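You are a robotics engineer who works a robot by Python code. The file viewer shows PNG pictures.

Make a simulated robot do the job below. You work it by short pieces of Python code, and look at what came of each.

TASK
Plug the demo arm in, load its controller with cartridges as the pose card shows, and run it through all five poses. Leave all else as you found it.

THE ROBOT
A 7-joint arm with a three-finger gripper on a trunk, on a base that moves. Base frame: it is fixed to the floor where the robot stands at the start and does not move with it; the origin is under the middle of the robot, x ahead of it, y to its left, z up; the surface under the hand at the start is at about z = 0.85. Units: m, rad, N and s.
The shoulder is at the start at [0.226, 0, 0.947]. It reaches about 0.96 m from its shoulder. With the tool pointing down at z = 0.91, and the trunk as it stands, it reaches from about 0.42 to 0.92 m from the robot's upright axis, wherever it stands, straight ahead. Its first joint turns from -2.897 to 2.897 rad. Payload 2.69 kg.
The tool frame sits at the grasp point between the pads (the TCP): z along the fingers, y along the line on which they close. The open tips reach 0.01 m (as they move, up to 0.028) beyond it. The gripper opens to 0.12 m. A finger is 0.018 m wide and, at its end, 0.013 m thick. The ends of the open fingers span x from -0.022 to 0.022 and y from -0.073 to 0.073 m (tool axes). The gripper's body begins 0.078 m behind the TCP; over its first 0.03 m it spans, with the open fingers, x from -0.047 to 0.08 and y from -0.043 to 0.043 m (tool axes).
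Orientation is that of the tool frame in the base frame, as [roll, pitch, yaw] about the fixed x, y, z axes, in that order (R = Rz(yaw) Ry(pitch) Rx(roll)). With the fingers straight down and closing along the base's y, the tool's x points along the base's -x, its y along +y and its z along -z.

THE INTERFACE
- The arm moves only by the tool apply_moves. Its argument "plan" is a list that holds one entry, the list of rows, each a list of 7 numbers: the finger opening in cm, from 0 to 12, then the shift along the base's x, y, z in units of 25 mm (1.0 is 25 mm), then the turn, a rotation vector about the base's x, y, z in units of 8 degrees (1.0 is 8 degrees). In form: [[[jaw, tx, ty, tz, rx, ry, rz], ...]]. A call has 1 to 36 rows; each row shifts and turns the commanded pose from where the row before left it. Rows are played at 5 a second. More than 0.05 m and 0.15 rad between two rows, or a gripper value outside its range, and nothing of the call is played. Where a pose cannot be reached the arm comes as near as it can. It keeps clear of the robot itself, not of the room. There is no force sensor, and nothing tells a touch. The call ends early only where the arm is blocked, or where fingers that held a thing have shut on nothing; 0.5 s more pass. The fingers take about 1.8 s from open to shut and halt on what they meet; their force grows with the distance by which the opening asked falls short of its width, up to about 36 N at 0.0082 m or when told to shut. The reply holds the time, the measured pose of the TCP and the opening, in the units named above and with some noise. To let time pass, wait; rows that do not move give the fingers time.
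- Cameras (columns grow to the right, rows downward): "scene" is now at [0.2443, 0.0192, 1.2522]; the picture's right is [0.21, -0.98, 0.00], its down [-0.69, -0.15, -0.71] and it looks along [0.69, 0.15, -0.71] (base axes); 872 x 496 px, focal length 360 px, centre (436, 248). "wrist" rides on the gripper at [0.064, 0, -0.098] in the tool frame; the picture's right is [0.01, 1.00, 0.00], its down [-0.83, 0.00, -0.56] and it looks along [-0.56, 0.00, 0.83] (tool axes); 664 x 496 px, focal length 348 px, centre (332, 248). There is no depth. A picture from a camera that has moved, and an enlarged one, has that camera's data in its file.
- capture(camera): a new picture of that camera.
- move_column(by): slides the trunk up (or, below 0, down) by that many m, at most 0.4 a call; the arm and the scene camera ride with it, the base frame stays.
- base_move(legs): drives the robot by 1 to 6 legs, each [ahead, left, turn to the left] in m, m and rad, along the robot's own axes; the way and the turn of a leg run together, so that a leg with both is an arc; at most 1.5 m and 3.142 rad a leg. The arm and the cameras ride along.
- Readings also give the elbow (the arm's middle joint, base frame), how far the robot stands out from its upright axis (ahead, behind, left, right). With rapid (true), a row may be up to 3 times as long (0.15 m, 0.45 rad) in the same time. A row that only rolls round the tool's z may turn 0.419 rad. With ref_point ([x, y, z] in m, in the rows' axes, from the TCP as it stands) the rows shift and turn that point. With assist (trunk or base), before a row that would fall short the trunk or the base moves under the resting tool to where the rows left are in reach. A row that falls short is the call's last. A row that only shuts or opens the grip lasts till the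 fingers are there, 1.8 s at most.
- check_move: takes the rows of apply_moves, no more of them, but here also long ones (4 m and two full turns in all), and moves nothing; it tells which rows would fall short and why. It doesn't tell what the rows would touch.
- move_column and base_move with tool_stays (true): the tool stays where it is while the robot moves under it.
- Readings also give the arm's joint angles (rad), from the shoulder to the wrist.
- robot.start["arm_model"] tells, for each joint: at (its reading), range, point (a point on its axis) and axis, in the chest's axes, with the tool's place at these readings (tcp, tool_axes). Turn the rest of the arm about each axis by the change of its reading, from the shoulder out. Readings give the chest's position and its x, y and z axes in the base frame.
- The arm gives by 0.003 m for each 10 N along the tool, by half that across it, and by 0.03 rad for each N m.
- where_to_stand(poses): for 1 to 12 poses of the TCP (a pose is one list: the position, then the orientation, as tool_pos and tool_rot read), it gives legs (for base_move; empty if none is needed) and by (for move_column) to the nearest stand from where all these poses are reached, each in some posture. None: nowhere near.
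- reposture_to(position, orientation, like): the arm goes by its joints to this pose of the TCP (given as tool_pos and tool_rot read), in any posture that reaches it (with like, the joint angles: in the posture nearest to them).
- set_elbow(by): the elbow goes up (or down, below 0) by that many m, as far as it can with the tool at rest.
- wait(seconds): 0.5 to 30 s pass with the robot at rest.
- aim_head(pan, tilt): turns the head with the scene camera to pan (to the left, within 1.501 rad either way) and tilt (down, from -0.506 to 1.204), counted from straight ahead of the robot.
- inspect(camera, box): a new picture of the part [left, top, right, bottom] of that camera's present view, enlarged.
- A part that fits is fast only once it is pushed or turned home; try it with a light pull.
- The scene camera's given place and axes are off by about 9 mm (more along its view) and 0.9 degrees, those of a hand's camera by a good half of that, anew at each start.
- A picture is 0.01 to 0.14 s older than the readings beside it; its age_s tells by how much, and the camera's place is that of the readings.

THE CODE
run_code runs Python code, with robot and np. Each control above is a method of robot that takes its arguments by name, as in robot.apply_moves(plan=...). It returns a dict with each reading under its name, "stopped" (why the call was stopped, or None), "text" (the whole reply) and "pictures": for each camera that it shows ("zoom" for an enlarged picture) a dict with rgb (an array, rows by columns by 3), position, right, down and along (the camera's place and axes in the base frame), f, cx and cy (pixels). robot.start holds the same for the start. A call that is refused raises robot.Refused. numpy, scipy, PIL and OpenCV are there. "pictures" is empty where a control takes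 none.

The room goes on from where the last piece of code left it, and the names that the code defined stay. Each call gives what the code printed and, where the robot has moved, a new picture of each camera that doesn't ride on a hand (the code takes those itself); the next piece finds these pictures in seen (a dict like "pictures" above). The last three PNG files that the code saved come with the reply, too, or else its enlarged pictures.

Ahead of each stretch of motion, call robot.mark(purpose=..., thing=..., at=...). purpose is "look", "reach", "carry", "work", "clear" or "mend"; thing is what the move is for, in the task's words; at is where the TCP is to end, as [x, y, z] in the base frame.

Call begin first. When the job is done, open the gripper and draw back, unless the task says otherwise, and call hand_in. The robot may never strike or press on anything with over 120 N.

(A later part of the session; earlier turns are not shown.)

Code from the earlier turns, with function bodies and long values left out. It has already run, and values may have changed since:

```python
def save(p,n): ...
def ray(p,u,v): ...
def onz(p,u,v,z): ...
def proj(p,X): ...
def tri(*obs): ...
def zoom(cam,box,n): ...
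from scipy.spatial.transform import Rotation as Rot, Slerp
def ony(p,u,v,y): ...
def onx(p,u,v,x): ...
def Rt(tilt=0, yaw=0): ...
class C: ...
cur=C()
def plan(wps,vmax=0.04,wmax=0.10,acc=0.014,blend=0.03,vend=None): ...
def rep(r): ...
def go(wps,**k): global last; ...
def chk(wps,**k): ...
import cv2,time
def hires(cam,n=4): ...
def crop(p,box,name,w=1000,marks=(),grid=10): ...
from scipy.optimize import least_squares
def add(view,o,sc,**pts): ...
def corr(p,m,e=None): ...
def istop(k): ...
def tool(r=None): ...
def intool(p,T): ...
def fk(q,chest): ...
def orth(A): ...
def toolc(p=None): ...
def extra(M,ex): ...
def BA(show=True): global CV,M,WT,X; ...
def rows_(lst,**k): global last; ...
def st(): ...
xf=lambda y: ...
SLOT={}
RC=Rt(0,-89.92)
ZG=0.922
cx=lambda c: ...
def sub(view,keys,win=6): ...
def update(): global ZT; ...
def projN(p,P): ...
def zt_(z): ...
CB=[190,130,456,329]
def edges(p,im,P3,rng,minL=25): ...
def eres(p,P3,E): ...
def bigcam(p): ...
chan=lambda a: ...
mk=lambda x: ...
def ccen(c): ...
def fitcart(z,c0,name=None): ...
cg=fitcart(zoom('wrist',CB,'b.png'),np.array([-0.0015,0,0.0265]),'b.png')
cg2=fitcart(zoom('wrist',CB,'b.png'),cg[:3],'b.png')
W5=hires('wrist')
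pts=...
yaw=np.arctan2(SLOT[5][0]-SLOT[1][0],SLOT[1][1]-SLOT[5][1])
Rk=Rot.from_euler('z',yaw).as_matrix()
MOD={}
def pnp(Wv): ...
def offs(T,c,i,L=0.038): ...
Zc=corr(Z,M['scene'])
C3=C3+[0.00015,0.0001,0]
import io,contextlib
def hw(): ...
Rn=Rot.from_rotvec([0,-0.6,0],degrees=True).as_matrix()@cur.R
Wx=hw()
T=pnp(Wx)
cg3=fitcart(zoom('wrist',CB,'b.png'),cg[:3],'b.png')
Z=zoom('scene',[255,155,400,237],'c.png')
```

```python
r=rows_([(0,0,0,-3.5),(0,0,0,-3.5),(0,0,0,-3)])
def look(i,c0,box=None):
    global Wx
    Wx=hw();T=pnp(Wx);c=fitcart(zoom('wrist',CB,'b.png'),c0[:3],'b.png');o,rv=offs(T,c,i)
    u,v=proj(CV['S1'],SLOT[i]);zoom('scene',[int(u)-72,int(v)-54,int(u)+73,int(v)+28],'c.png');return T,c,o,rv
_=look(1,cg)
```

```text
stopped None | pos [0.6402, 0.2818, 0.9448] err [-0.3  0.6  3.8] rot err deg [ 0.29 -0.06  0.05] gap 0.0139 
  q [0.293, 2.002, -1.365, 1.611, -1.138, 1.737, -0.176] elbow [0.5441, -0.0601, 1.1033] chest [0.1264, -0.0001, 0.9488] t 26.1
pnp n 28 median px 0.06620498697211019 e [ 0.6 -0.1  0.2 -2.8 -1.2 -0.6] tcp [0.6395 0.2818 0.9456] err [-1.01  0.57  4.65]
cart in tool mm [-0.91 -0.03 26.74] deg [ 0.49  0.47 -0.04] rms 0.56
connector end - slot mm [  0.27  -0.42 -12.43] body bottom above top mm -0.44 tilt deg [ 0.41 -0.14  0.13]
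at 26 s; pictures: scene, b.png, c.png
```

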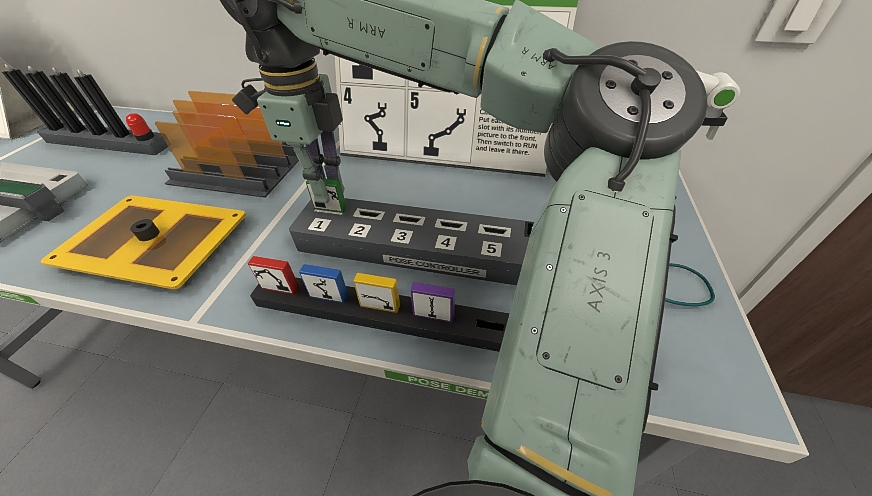

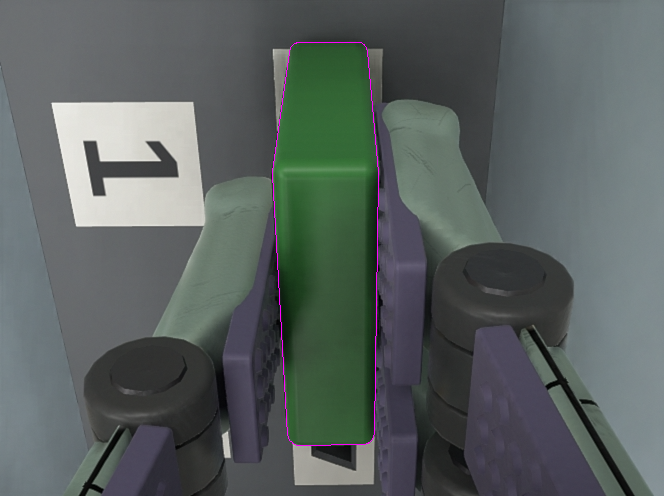

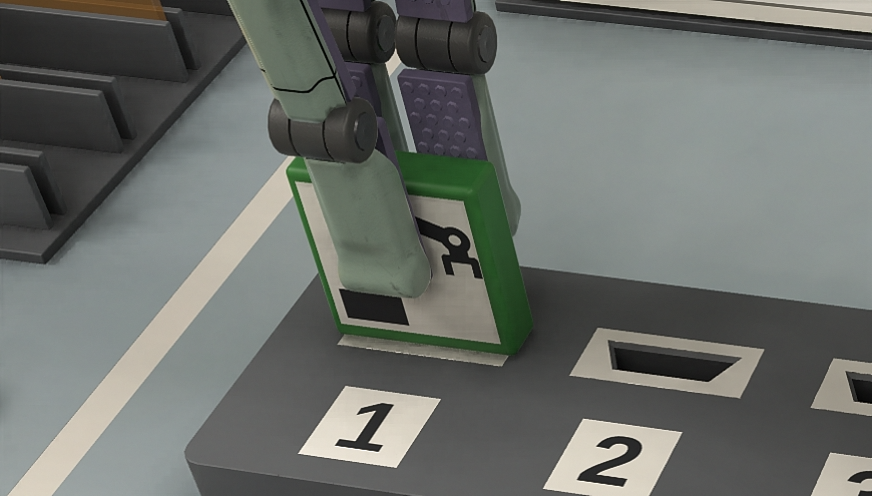

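```python
r=rows_([(0,0,0,3.5),(0,0,0,3.2)])
_=look(1,cg);crop(Wx,[232,340,432,480],'a.png',w=800)
```

```text
stopped None | pos [0.6398, 0.2818, 0.9469] err [-0.7  0.6 -0.8] rot err deg [ 0.29 -0.01  0.05] gap 0.0139 
  q [0.293, 2.004, -1.361, 1.606, -1.133, 1.74, -0.178] elbow [0.5469, -0.0627, 1.1068] chest [0.1269, 0.0001, 0.9484] t 27.0
pnp n 28 median px 0.04149475871906816 e [-0.9  0.   0.  -1.1  0.9  2.1] tcp [0.6395 0.2817 0.9477] err [-1.03  0.49 -0.05]
cart in tool mm [-0.91 -0.02 26.75] deg [ 0.44  0.48 -0.08] rms 0.54
connector end - slot mm [  0.25  -0.47 -10.44] body bottom above top mm 1.56 tilt deg [ 0.45 -0.15  0.17]
a.png origin 232 340 scale 4.0
at 27 s; pictures: scene, b.png, c.png, a.png
```

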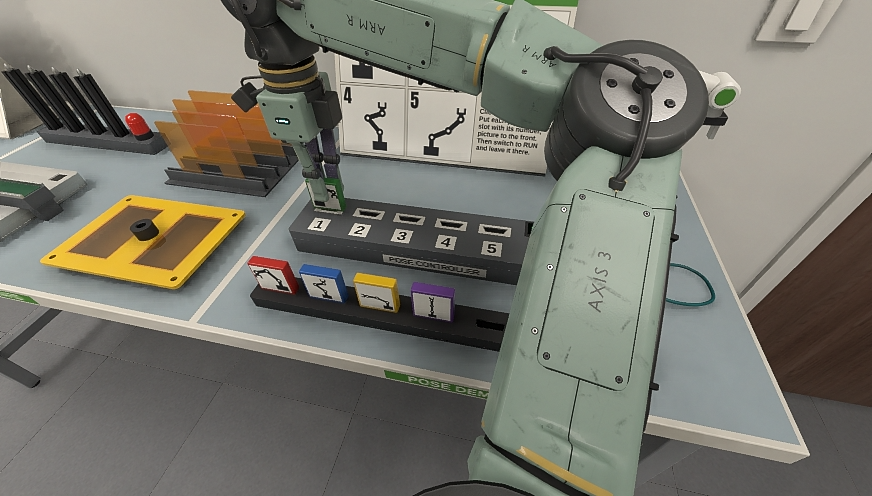

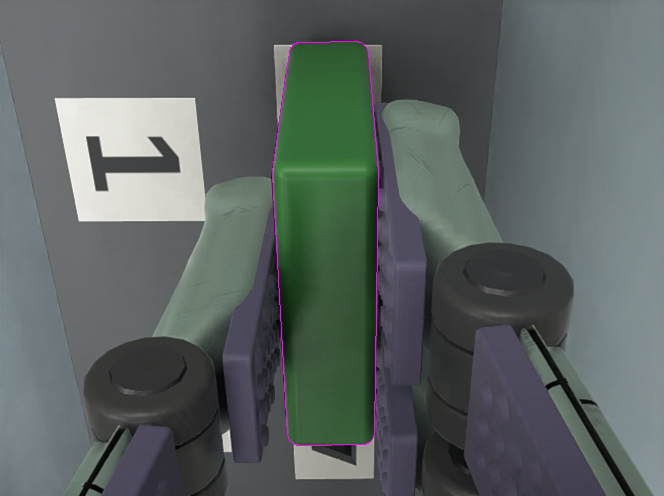

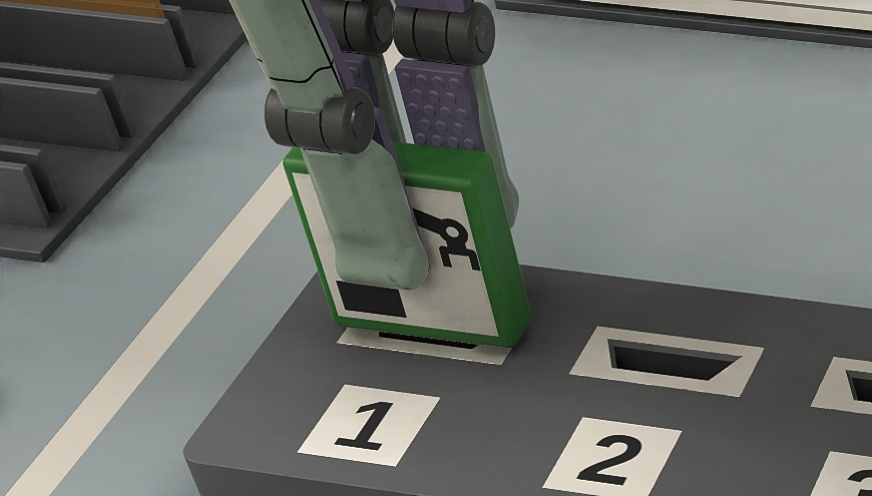

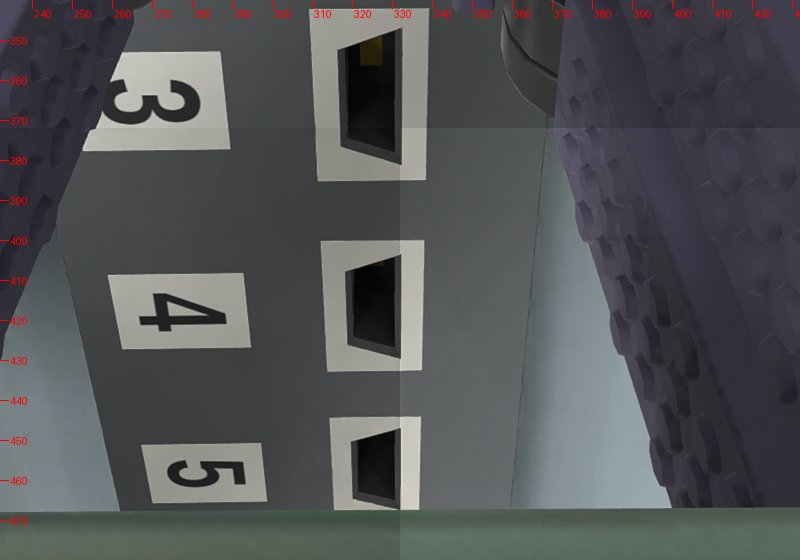

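```python
r=rows_([(0,0,0,-4),(0,0,0,-4),(0,0,0,-1.5)])
_=look(1,cg)
robot.mark(purpose='clear',thing='green cartridge (pose 1)',at=[0.64,0.281,1.0])
r=rows_([(0,-0.3,0,5.5),(3.2,0,0,0)])
_=look(1,cg)
```

```text
stopped None | pos [0.6395, 0.2814, 0.9464] err [-1.   0.2  8.2] rot err deg [ 0.29 -0.06  0.05] gap 0.0139 
  q [0.293, 2.0, -1.367, 1.609, -1.138, 1.735, -0.176] elbow [0.5454, -0.0612, 1.1061] chest [0.1262, -0.0003, 0.949] t 27.6
pnp n 28 median px 0.05411932706186917 e [-0.3 -0.6  1.4 -1.2  0.3 -0.1] tcp [0.6394 0.2818 0.9456] err [-1.15  0.59  7.44]
cart in tool mm [-0.91 -0.02 26.74] deg [ 0.44  0.44 -0.08] rms 0.56
connector end - slot mm [  0.19  -0.42 -12.44] body bottom above top mm -0.44 tilt deg [ 0.38 -0.2   0.19]
stopped None | pos [0.6408, 0.2822, 0.9437] err [0.6 1.  0. ] rot err deg [ 0.17 -0.06  0.05] gap 0.032 
  q [0.295, 2.0, -1.367, 1.614, -1.14, 1.733, -0.175] elbow [0.5426, -0.0596, 1.103] chest [0.1257, -0.0001, 0.9473] t 28.5
pnp n 29 median px 0.054327358691978134 e [-0.8 -0.2  0.6  0.3  1.1  0.4] tcp [0.6398 0.282  0.943 ] err [-0.42  0.8  -0.69]
cart in tool mm [-1.31 -0.57 24.27] deg [0.43 0.94 0.18] rms 0.6
connector end - slot mm [  0.16  -0.27 -12.6 ] body bottom above top mm -0.61 tilt deg [ 0.88 -0.31 -0.05]
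at 29 s; pictures: scene, b.png, c.png
```

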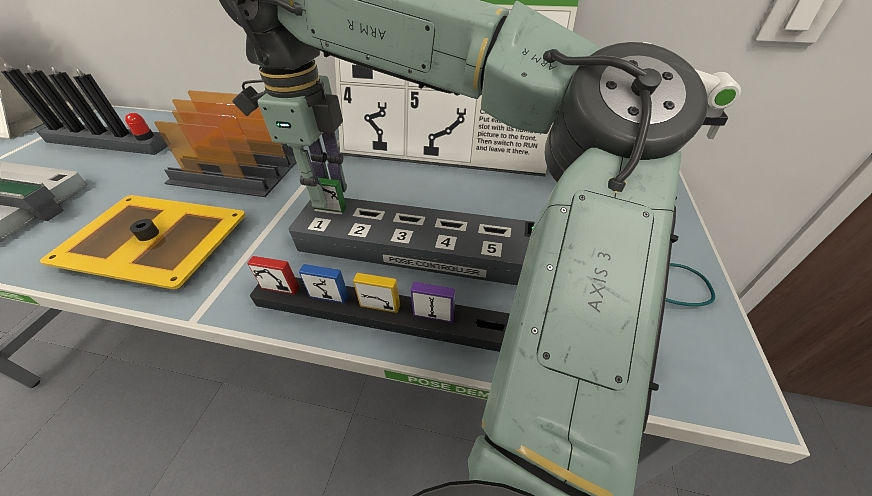

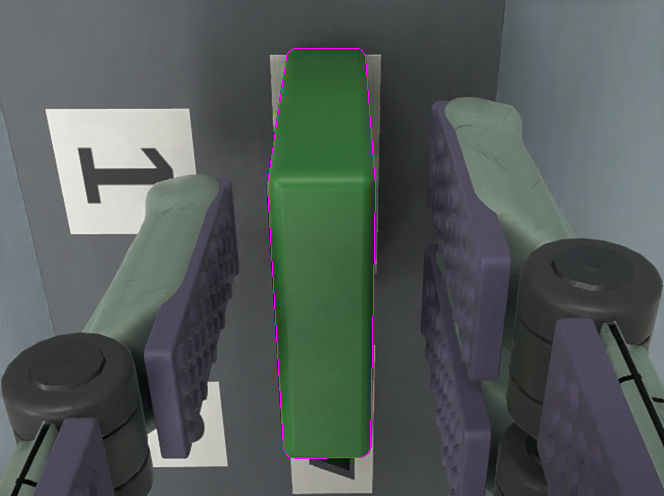

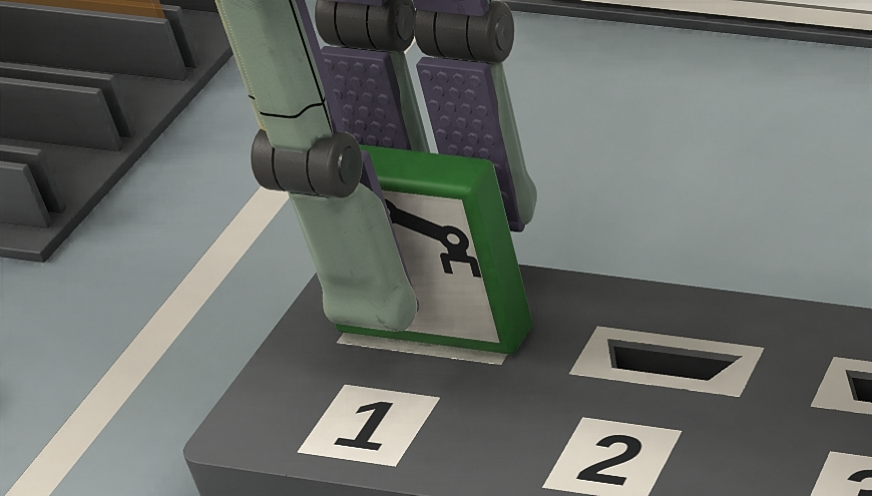

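```python
def fetch(c,name):
    g=np.r_[ccen(c)[:2]+[0.0005,-0.0008],ZG]
    d=g-cur.p;d[2]=0
    wp=[(np.r_[cur.p[0],cur.p[1]+np.sign(d[1])*min(0.01,abs(d[1])*0.1),1.0],None,None),(g+[0,0,0.058],RC,None),(g,None,3.2)]
    rows,_=plan(wp,vmax=0.04,acc=0.009,blend=0.027);t=robot.check_move(plan=[rows])['text'];print(t);assert 'every row' in t
    robot.mark(purpose='reach',thing=name,at=[float(a) for a in g])
    go(wp,vmax=0.04,acc=0.009,blend=0.027);T=st();c0=T[1].T@(ccen(c)-T[0]);print('expected',c0*1000)
    x=fitcart(zoom('wrist',CB,'b.png'),c0,'b.png');save(robot.capture(camera='wrist')['pictures']['wrist'],'a.png');return x
c0=fetch('T','teal cartridge (pose 2)')
Z=zoom('scene',[290,160,600,300],'c.png')
```

```text
every row is in reach
18 rows
stopped None | pos [0.497, -0.1267, 0.923] err [0.4 0.9 1. ] rot err deg [-0.17  0.03  0.05] gap 0.032 
  q [1.682, 1.873, -1.023, 2.276, -0.979, 1.759, -0.84] elbow [0.2177, -0.3404, 1.0715] chest [0.126, 0.0005, 0.9479] t 32.5
tcp [ 0.4984 -0.1257  0.9229] err mm [1.8 1.9 0.9] rot [-0.29  0.15  0.1 ] tip [ 0.4983 -0.126   0.8729]
expected [-0.9402 -2.2607 27.7258]
cart in tool mm [-0.56 -1.27 27.45] deg [-0.36  0.93  0.23] rms 0.64
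at 33 s; pictures: scene, b.png, a.png, c.png
```

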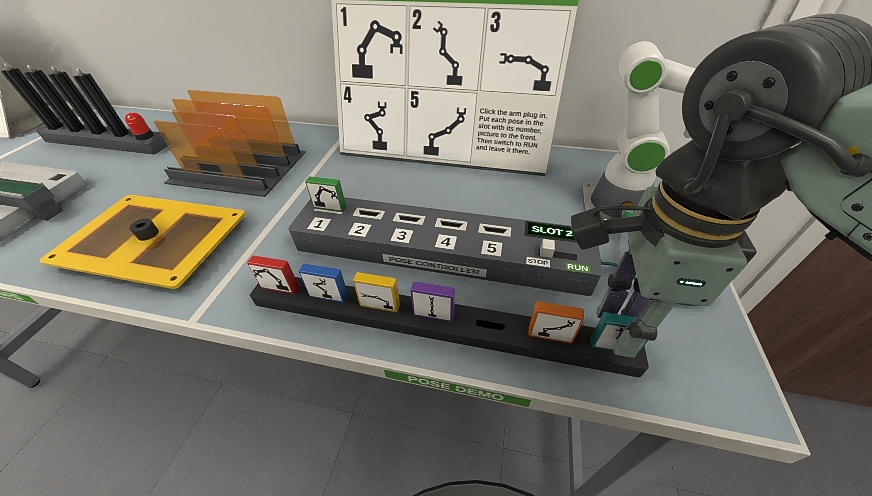

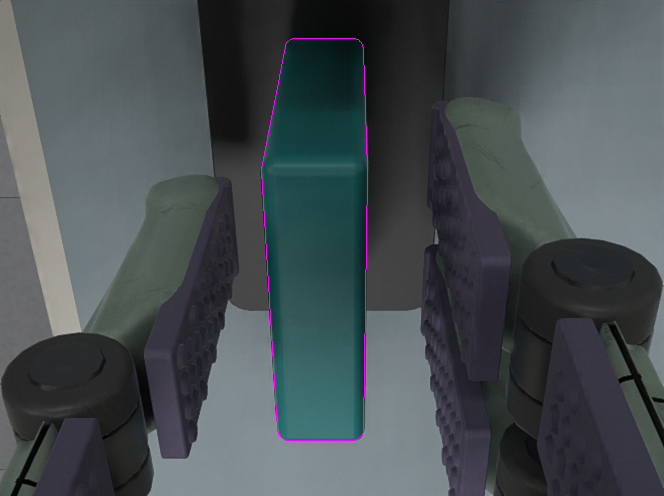

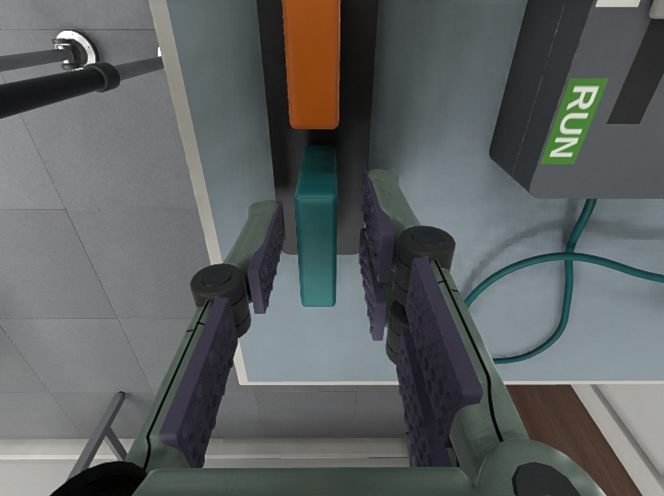

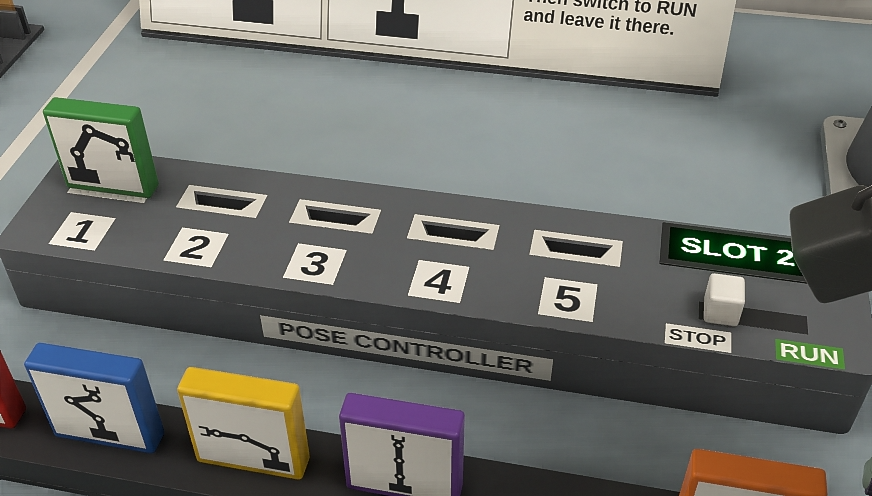

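```python
def carry(c0,i,name):
    d=RC@np.r_[0,c0[1],0]*1000*0.7
    rows_([(2.2,d[0],0,0),(0,0,0,0)] if abs(d[0])>0.4 else [(0,0,0,0)])
    assert 0.011<last['finger_gap']<0.016
    c=fitcart(zoom('wrist',CB,'b.png'),np.r_[c0[0],0,c0[2]],'b.png')
    Rn=Rot.from_rotvec([-0.2,-0.6,0],degrees=True).as_matrix()@RC
    tgt=SLOT[i]-Rn@(np.r_[c[0],0,c[2]]+Rot.from_rotvec([np.radians(0.5),c[4],0]).as_matrix()@[0,0,0.038])+[0.0005,-0.0006,0.0045];print(tgt)
    d=tgt-cur.p
    wp=[(cur.p+[0,0,0.045],None,None),(np.r_[0.54,cur.p[1]+np.clip(d[1]*0.15,-0.035,0.035),0.992],None,None),(np.r_[tgt[:2],0.99],Rn,None),(tgt,None,None)]
    rows,_=plan(wp,vmax=0.035,acc=0.007,blend=0.022);t=robot.check_move(plan=[rows])['text'];print(t);assert 'every row' in t
    robot.mark(purpose='carry',thing=name,at=[float(tgt[0]),float(tgt[1]),0.946])
    go(wp,vmax=0.035,acc=0.007,blend=0.022)
    return look(i,c)
T,c,o,rv=carry(c0,2,'teal cartridge (pose 2)')
```

```text
stopped None | pos [0.496, -0.1268, 0.9219] err [ 0.3  0.8 -0.1] rot err deg [-0.17  0.03  0.05] gap 0.014 
  q [1.686, 1.871, -1.021, 2.279, -0.979, 1.759, -0.84] elbow [0.2152, -0.3388, 1.0721] chest [0.126, 0.0005, 0.9478] t 34.1
cart in tool mm [-0.21  0.01 27.01] deg [-0.06  0.58 -0.08] rms 0.67
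[0.6399 0.217  0.9628]
every row is in reach
18 rows
stopped None | pos [0.6397, 0.2172, 0.9619] err [-0.2  0.2 -0.9] rot err deg [-0.14 -0.12  0.05] gap 0.014 
  q [0.478, 2.042, -1.306, 1.696, -1.075, 1.747, -0.248] elbow [0.5223, -0.1136, 1.1173] chest [0.126, 0.0005, 0.9476] t 38.2
pnp n 22 median px 0.03722808947730982 e [-0.7  0.2  1.7  1.  -0.5  0.8] tcp [0.6394 0.2179 0.9628] err [-0.48  0.9  -0.06]
cart in tool mm [-0.44 -0.02 27.18] deg [-0.07  0.62 -0.06] rms 0.71
connector end - slot mm [ 0.43 -0.17  4.27] body bottom above top mm 16.26 tilt deg [ 0.19 -0.71  0.11]
at 38 s; pictures: scene, b.png, c.png
```

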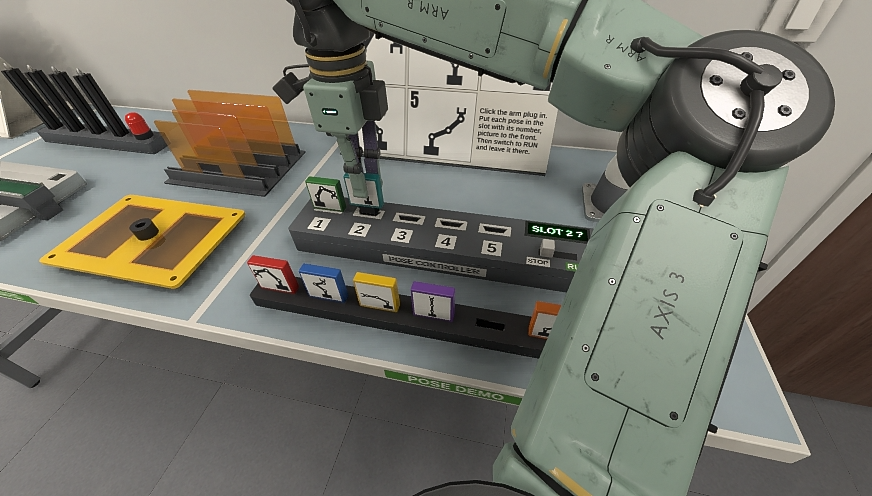

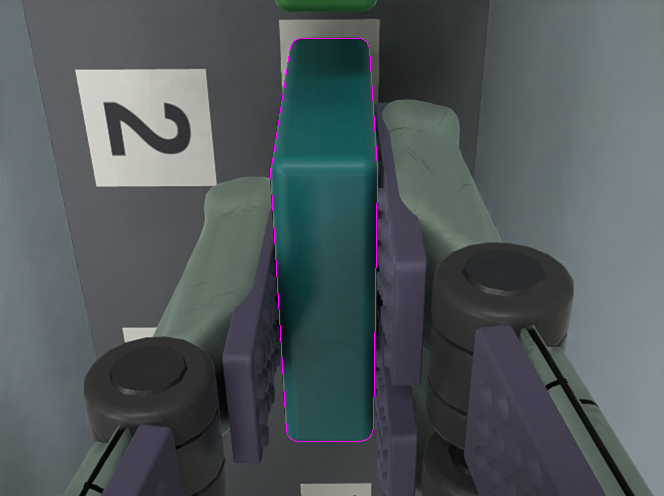

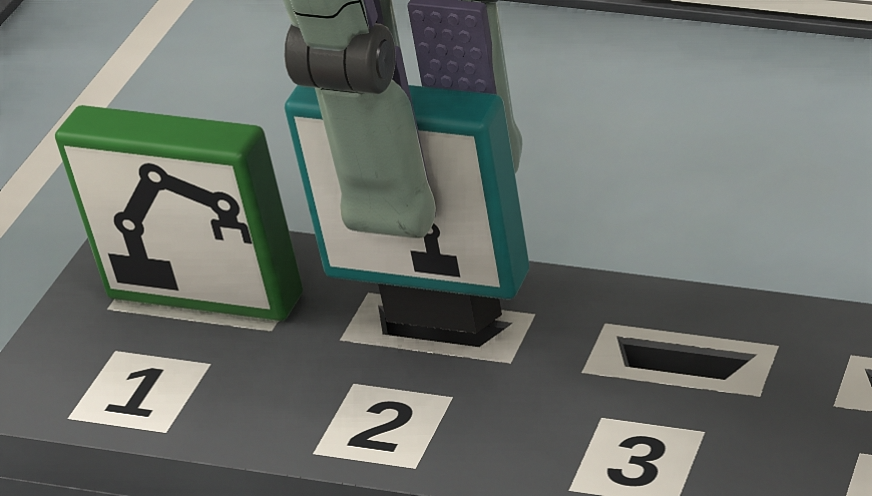

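```python
def insert(i,c,o,rv,name,over=0.004):
    dR=Rot.from_rotvec([0,-0.7*rv[1] if abs(rv[1])>0.35 else 0,0],degrees=True).as_matrix();Rn=dR@cur.R
    v=cur.R@[0,0,0.065];sh=-o-(dR@v-v);sh[2]=0
    sh[np.abs(sh)<0.00025]=0
    p1=cur.p+sh*0.9+[0,0,-(o[2]-0.0015)];p2=np.r_[p1[:2],cur.p[2]-o[2]-0.0124-over]
    robot.mark(purpose='work',thing=name,at=[float(a) for a in p2])
    go([(p1,Rn,None),(p2,None,None)],vmax=0.004,acc=0.004,blend=0.0005)
    return look(i,c)
_=insert(2,c,o,rv,'teal cartridge (pose 2)',over=0.0)
Z=zoom('scene',[480,200,625,282],'a.png')
```

```text
5 rows
stopped None | pos [0.6399, 0.2184, 0.9457] err [ 0.   1.4 -0.5] rot err deg [-0.09 -0.1   0.1 ] gap 0.014 
  q [0.478, 2.021, -1.326, 1.719, -1.089, 1.728, -0.241] elbow [0.5242, -0.1185, 1.112] chest [0.126, 0.0005, 0.9476] t 39.6
pnp n 23 median px 0.04939203304604689 e [0.  0.2 0.9 0.2 0.8 1.7] tcp [0.6395 0.2182 0.946 ] err [-0.31  1.19 -0.14]
cart in tool mm [-1.38 -0.02 27.62] deg [-0.15 -5.57 -0.07] rms 1.33
connector end - slot mm [  0.1   -5.06 -12.69] body bottom above top mm -0.91 tilt deg [-6.12 -0.3   0.15]
at 40 s; pictures: scene, b.png, c.png, a.png
```

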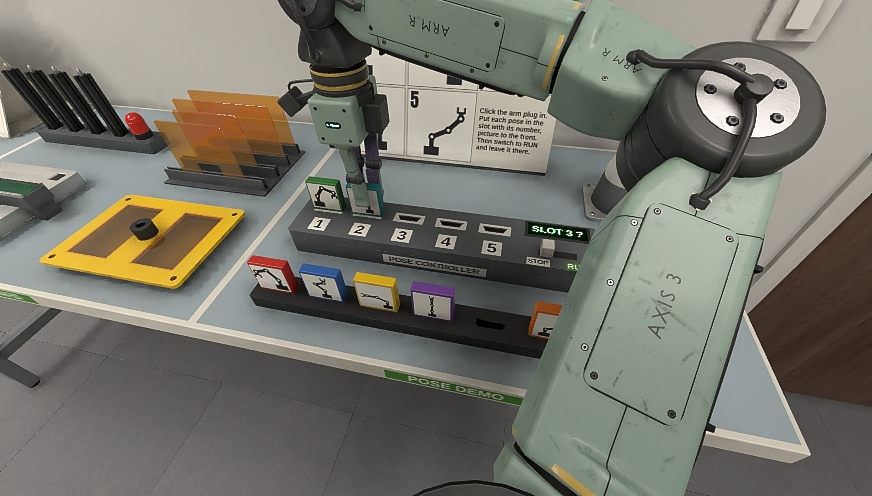

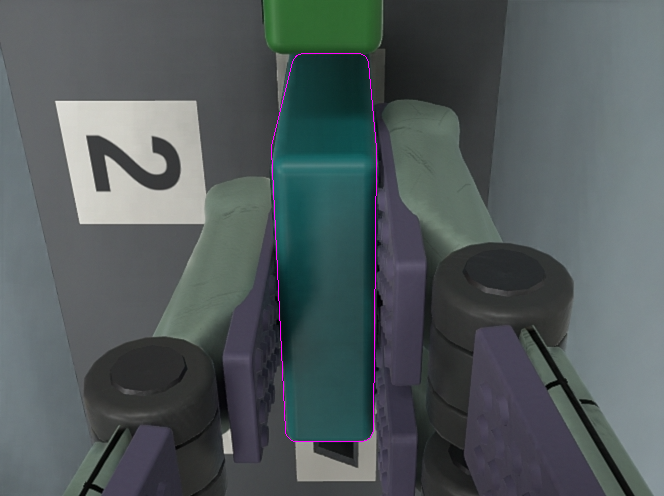

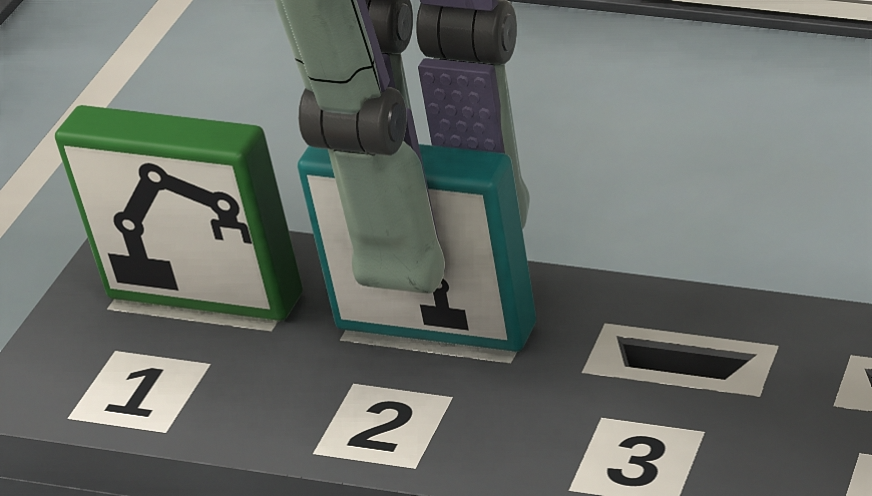

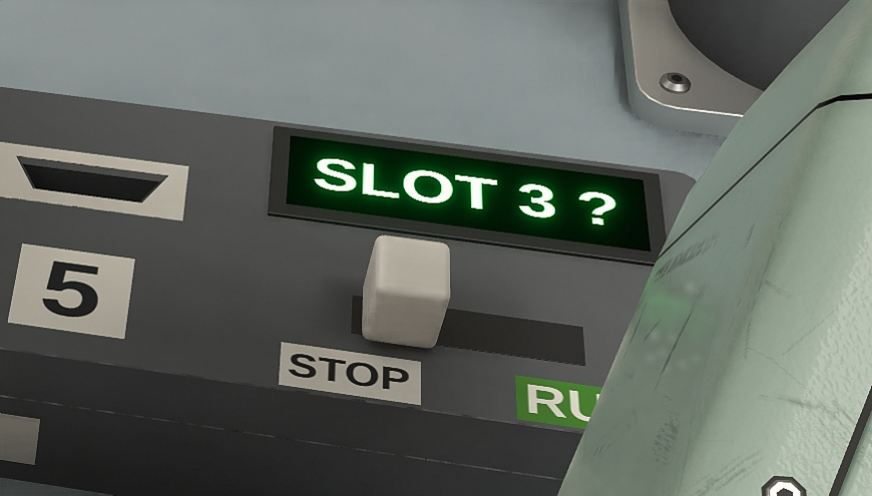

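```python
robot.mark(purpose='clear',thing='teal cartridge (pose 2)',at=[0.64,0.21,1.0])
r=rows_([(0,0,0,-2),(3.2,0,0,0)])
c0=fetch('Y','yellow cartridge (pose 3)')
```

```text
stopped None | pos [0.6405, 0.2179, 0.9428] err [ 0.6  0.9 -1.4] rot err deg [-0.09 -0.1   0.1 ] gap 0.032 
  q [0.48, 2.018, -1.33, 1.724, -1.091, 1.723, -0.239] elbow [0.5263, -0.1165, 1.1113] chest [0.126, 0.0005, 0.9476] t 40.5
every row is in reach
11 rows
stopped None | pos [0.4954, 0.1528, 0.9211] err [-0.7  0.3 -0.9] rot err deg [ 0.06 -0.15  0.1 ] gap 0.032 
  q [0.752, 1.939, -1.066, 2.251, -0.969, 1.695, 0.058] elbow [0.4866, -0.2041, 1.0913] chest [0.126, 0.0005, 0.9474] t 43.1
tcp [0.4948 0.1534 0.9214] err mm [-1.2  0.8 -0.6] rot [-0.08 -0.05 -0.03] tip [0.4949 0.1533 0.8714]
expected [-0.0083  0.6936 26.2345]
cart in tool mm [-0.5   0.49 26.39] deg [-0.16  0.7   0.05] rms 0.35
at 43 s; pictures: scene, b.png, a.png
```

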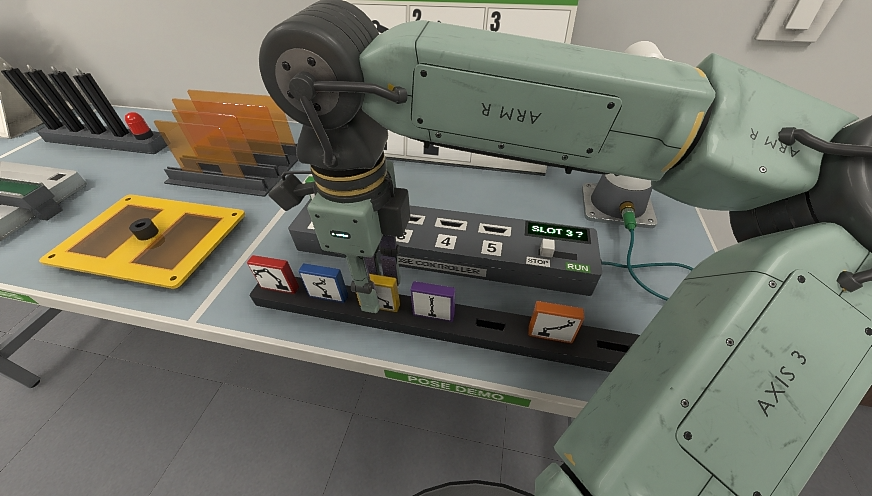

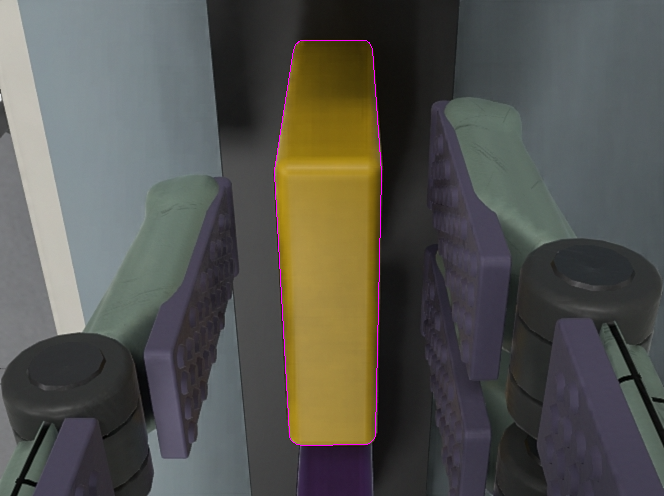

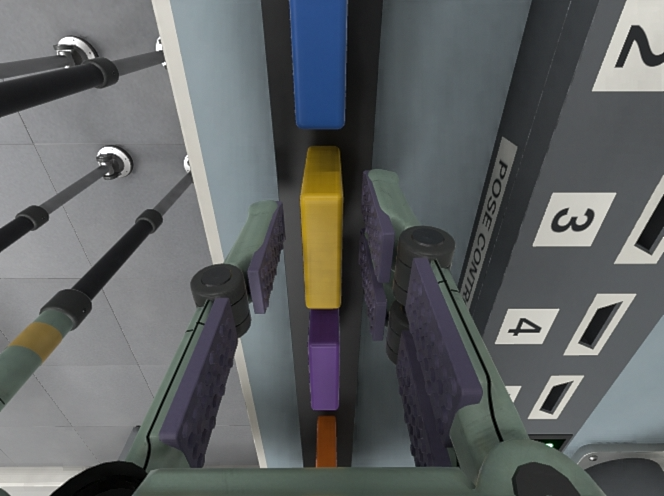

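```python
def carry(c0,i,name):
    d=RC@np.r_[0,c0[1],0]*1000*0.7
    rows_([(2.2,d[0],0,0),(0,0,0,0)] if abs(d[0])>0.5 else [(0,0,0,0)])
    assert 0.011<last['finger_gap']<0.016
    c=fitcart(zoom('wrist',CB,'b.png'),np.r_[c0[0],0,c0[2]],'b.png');assert np.abs(c[3:]).max()<0.03
    Rn=Rot.from_rotvec([-0.2,-np.degrees(c[3])*0.7,0],degrees=True).as_matrix()@RC
    tgt=SLOT[i]-Rn@(np.r_[c[0],0,c[2]]+Rot.from_rotvec([c[3],c[4],0]).as_matrix()@[0,0,0.038])+[0.0005,-0.0006,0.0045];print(tgt)
    d=tgt-cur.p
    if abs(d[1])<0.01: wp=[(cur.p+[0,0,0.062],None,None),(np.r_[tgt[:2],0.985],Rn,None),(tgt,None,None)]
    else: wp=[(cur.p+[0,0,0.048],None,None),(np.r_[0.535,cur.p[1]+d[1]*0.15,0.99],None,None),(np.r_[0.598,tgt[1],0.99],None,None),(np.r_[tgt[:2],0.984],Rn,None),(tgt,None,None)]
    if d[1]>0.01: wp.pop(2)
    rows,_=plan(wp,vmax=0.03,acc=0.007,blend=0.026);t=robot.check_move(plan=[rows])['text'];print(t);assert 'every row' in t
    robot.mark(purpose='carry',thing=name,at=[float(tgt[0]),float(tgt[1]),0.946])
    go(wp,vmax=0.03,acc=0.007,blend=0.026)
    return look(i,c)
T,c,o,rv=carry(c0,3,'yellow cartridge (pose 3)')
```

```text
stopped None | pos [0.4954, 0.1529, 0.921] err [-0.7  0.4 -1. ] rot err deg [ 0.06 -0.15  0.1 ] gap 0.0143 
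  q [0.752, 1.939, -1.066, 2.25, -0.969, 1.695, 0.058] elbow [0.4866, -0.2041, 1.0913] chest [0.126, 0.0005, 0.9474] t 44.0
cart in tool mm [-0.62 -0.02 26.28] deg [-0.45  0.65  0.16] rms 0.64
[0.6404 0.1534 0.9621]
every row is in reach
12 rows
stopped None | pos [0.6391, 0.1554, 0.9618] err [-1.3  2.  -0.3] rot err deg [-0.09  0.06  0.1 ] gap 0.0138 
  q [0.62, 1.939, -1.196, 1.773, -1.112, 1.843, -0.286] elbow [0.5139, -0.1627, 1.0869] chest [0.126, 0.0005, 0.9474] t 46.8
pnp n 14 median px 0.040247779109932935 e [ 0.3  0.4  0.7 -1.2  0.8  0.9] tcp [0.6394 0.1546 0.9625] err [-0.94  1.29  0.35]
cart in tool mm [-0.69 -0.02 26.4 ] deg [-0.46  0.36  0.12] rms 0.77
connector end - slot mm [-0.64  0.12  4.73] body bottom above top mm 16.73 tilt deg [-0.12  0.02 -0.01]
at 47 s; pictures: scene, b.png, c.png
```

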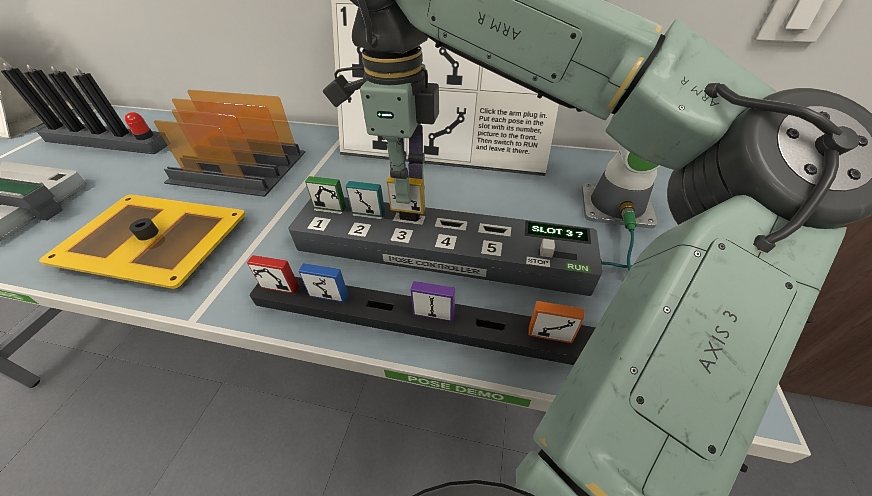

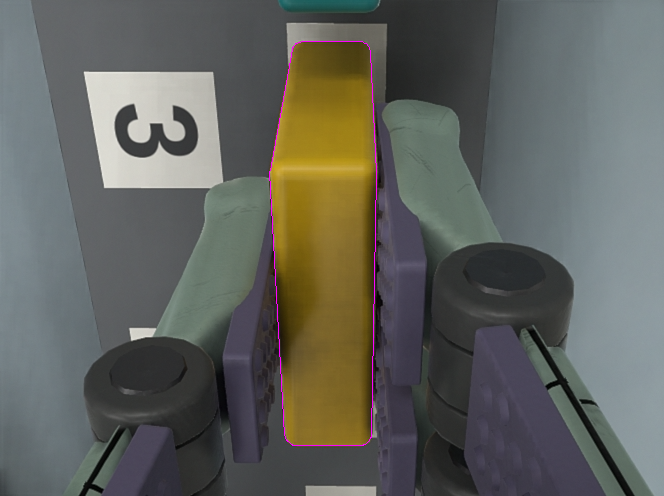

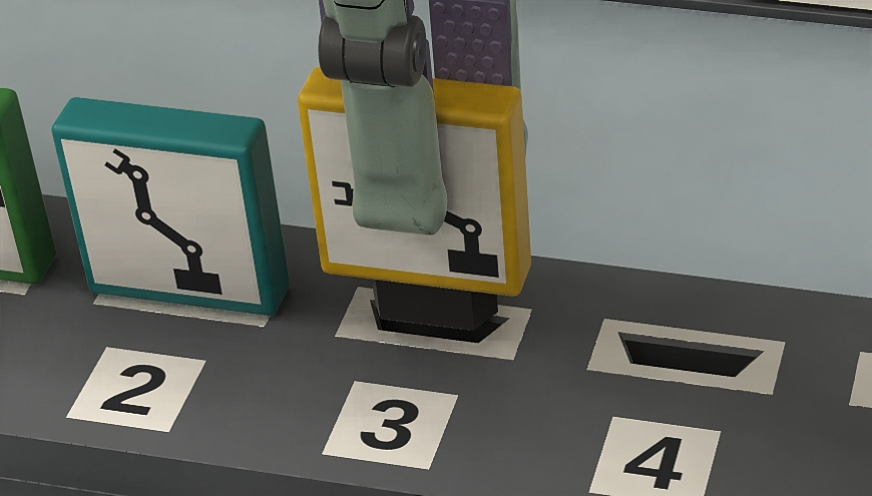

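```python
def insert(i,c,o,rv,name,over=0.002):
    dR=Rot.from_rotvec([0,-0.7*rv[1] if abs(rv[1])>0.35 else 0,0],degrees=True).as_matrix();Rn=dR@cur.R
    v=cur.R@[0,0,0.065];sh=-o-(dR@v-v);sh[2]=0
    sh[np.abs(sh)<0.00025]=0
    p1=cur.p+sh*0.9+[0,0,-(o[2]-0.0015)];p2=np.r_[p1[:2],cur.p[2]-o[2]-0.0124-over]
    robot.mark(purpose='work',thing=name,at=[float(a) for a in p2])
    go([(p1,Rn,None),(p2,None,None)],vmax=0.004,acc=0.004,blend=0.0005)
    T=pnp(hw());o,rv=offs(T,c,i);zoom('wrist',CB,'b.png')
    u,v=proj(CV['S1'],SLOT[i]);zoom('scene',[int(u)-72,int(v)-54,int(u)+73,int(v)+28],'c.png');return o
_=insert(3,c,o,rv,'yellow cartridge (pose 3)')
```

```text
6 rows
stopped None | pos [0.6398, 0.1542, 0.9452] err [-1.1  0.8  2.2] rot err deg [ 0.03 -0.06  0.1 ] gap 0.0138 
  q [0.627, 1.916, -1.216, 1.803, -1.134, 1.817, -0.279] elbow [0.5148, -0.1674, 1.0795] chest [0.1257, 0.0004, 0.9476] t 48.2
pnp n 16 median px 0.03575481827883209 e [-1.5 -0.8  0.9 -2.6  0.4 -1. ] tcp [0.6403 0.1546 0.9454] err [-0.62  1.28  2.46]
connector end - slot mm [  0.33   0.22 -12.29] body bottom above top mm -0.29 tilt deg [-0.02 -0.04 -0.07]
at 48 s; pictures: scene, b.png, c.png
```

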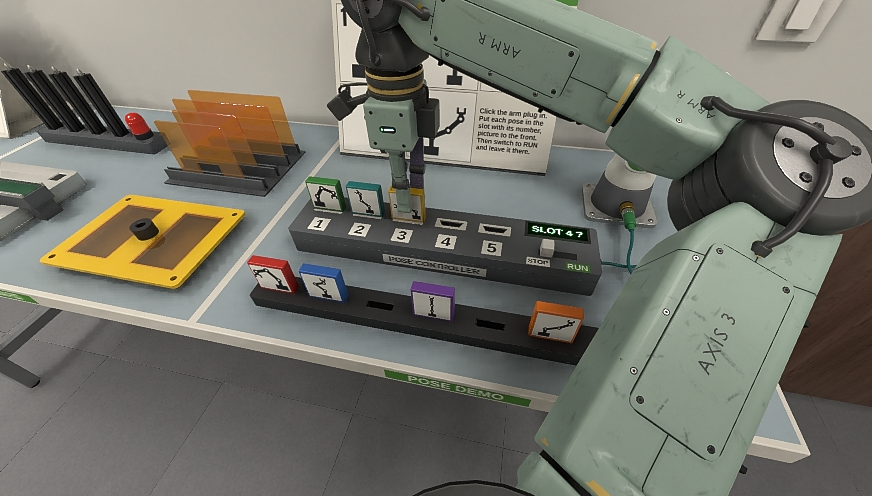

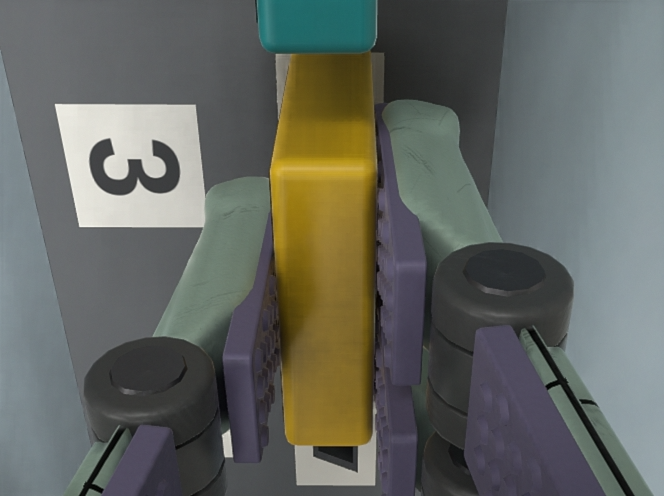

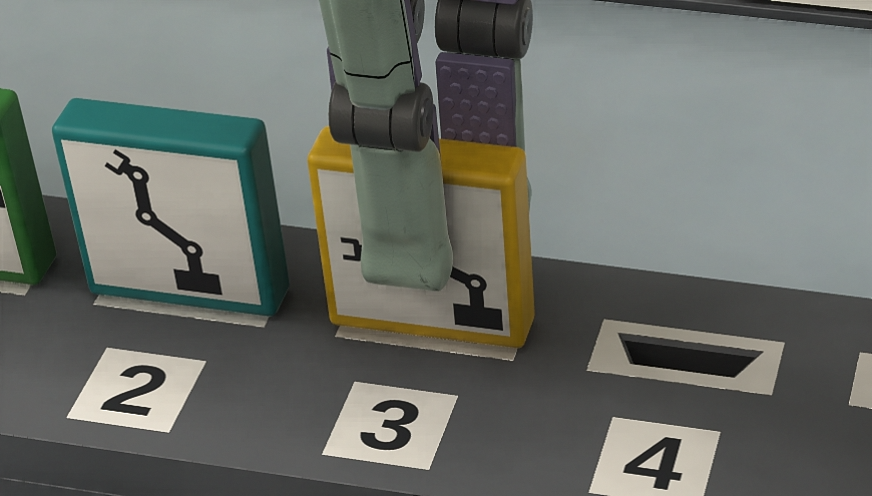

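```python
robot.mark(purpose='clear',thing='yellow cartridge (pose 3)',at=[0.64,0.16,1.0])
r=rows_([(3.2,0,0,0)])
c0=fetch('B','blue cartridge (pose 4)')
assert np.abs(c0[:2]).max()<0.0025 and last['stopped'] is None
T,c,o,rv=carry(c0,4,'blue cartridge (pose 4)')
```

```text
stopped None | pos [0.6397, 0.154, 0.9435] err [-1.2  0.6  0.5] rot err deg [ 0.03 -0.06  0.1 ] gap 0.032 
  q [0.628, 1.915, -1.218, 1.808, -1.136, 1.813, -0.278] elbow [0.5154, -0.1698, 1.0804] chest [0.126, 0.0005, 0.9474] t 49.0
every row is in reach
12 rows
stopped None | pos [0.4947, 0.2255, 0.9208] err [-1.2  3.  -1.2] rot err deg [-0.29  0.15  0.22] gap 0.032 
  q [0.499, 1.95, -1.147, 2.136, -1.021, 1.698, 0.182] elbow [0.5279, -0.1291, 1.0954] chest [0.1261, 0.0005, 0.9483] t 51.8
tcp [0.494  0.2262 0.922 ] err mm [-1.9  3.7 -0. ] rot [-0.42  0.16  0.11] tip [0.4939 0.2258 0.872 ]
expected [-2.7381  1.4597 26.7593]
cart in tool mm [-1.15  1.31 26.22] deg [-0.42  0.71  0.14] rms 0.38
stopped None | pos [0.4973, 0.2231, 0.9217] err [ 0.5  0.6 -0.3] rot err deg [-0.29  0.15  0.22] gap 0.0139 
  q [0.501, 1.95, -1.145, 2.133, -1.019, 1.702, 0.176] elbow [0.5301, -0.1273, 1.0962] chest [0.126, 0.0005, 0.9483] t 53.4
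cart in tool mm [-0.28  0.01 27.48] deg [-0.45  0.85  0.01] rms 0.69
[0.6405 0.0889 0.9633]
every row is in reach
14 rows
stopped None | pos [0.639, 0.0892, 0.9629] err [-1.5  0.3 -0.4] rot err deg [-0.09 -0.05  0.05] gap 0.0139 
  q [0.792, 1.927, -1.159, 1.836, -1.098, 1.852, -0.389] elbow [0.4797, -0.2148, 1.0863] chest [0.126, 0.0005, 0.9482] t 56.7
pnp n 8 median px 0.04716844560402933 e [-0.4  0.   0.3 -1.1  2.6 -0.7] tcp [0.6388 0.0907 0.9639] err [-1.67  1.84  0.57]
cart in tool mm [-0.42  0.   27.76] deg [-0.46  0.71 -0.02] rms 0.78
connector end - slot mm [-1.05  0.73  4.79] body bottom above top mm 16.79 tilt deg [ 0.27 -0.24  0.17]
at 57 s; pictures: scene, a.png, b.png, c.png
```

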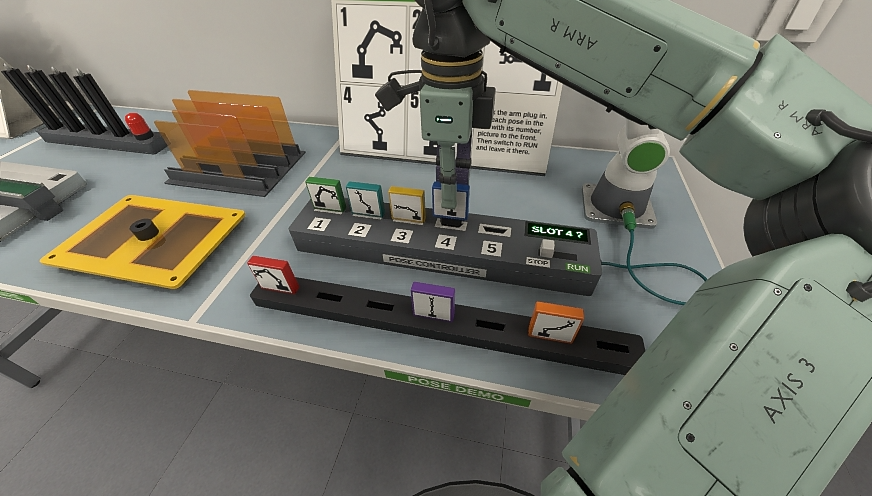

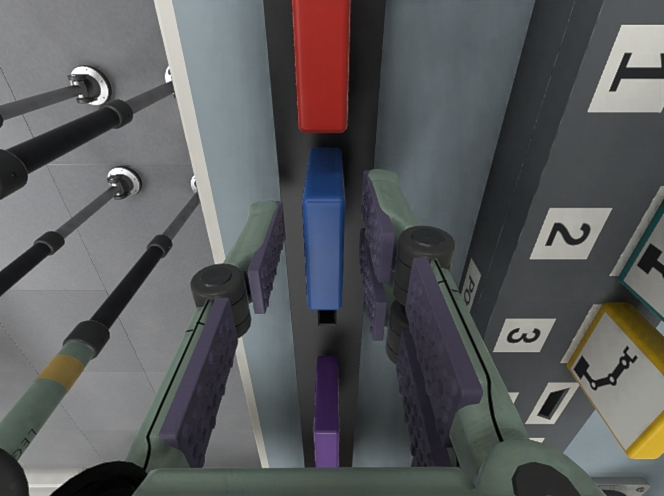

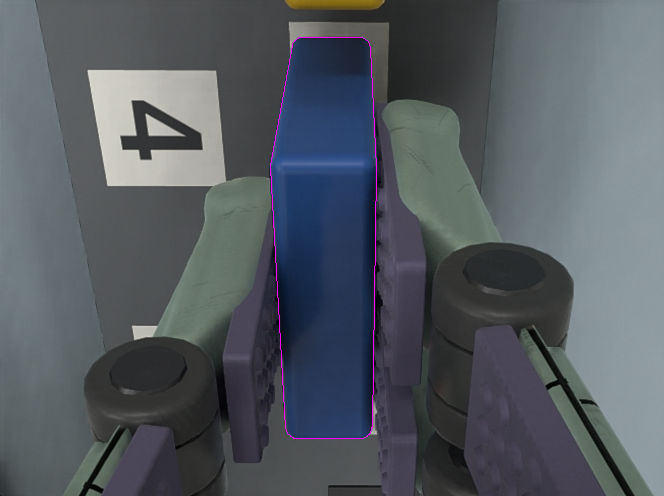

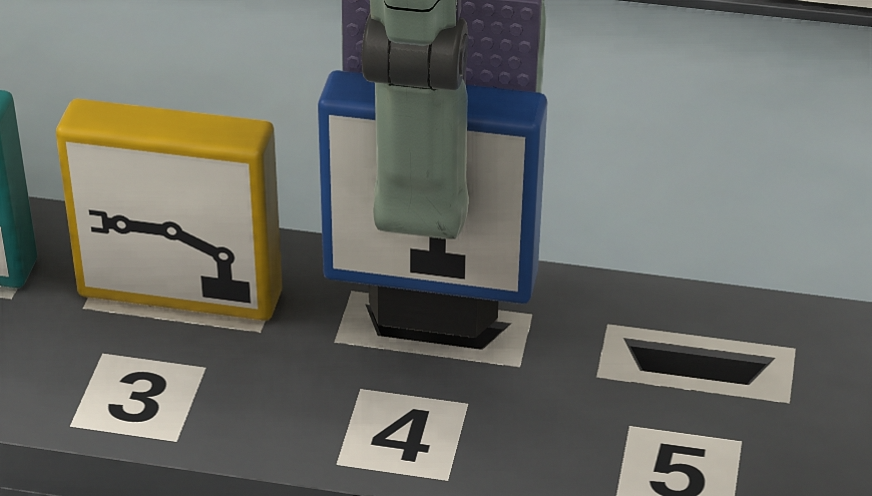

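```python
_=insert(4,c,o*[0.85,0.75,1],rv,'blue cartridge (pose 4)')
```

```text
6 rows
stopped None | pos [0.6402, 0.0897, 0.9457] err [-1.1  1.3  1.6] rot err deg [ 0.03 -0.17  0.05] gap 0.0139 
  q [0.799, 1.904, -1.182, 1.866, -1.124, 1.827, -0.386] elbow [0.4835, -0.2187, 1.0802] chest [0.1258, 0.0005, 0.9484] t 58.1
pnp n 9 median px 0.04385577325146528 e [ 0.2  1.  -0.4 -1.9  2.4  0.8] tcp [0.6402 0.0894 0.9466] err [-1.04  0.95  2.47]
connector end - slot mm [  0.35  -0.62 -12.5 ] body bottom above top mm -0.5 tilt deg [ 0.29 -0.21  0.11]
at 58 s; pictures: scene, b.png, c.png
```

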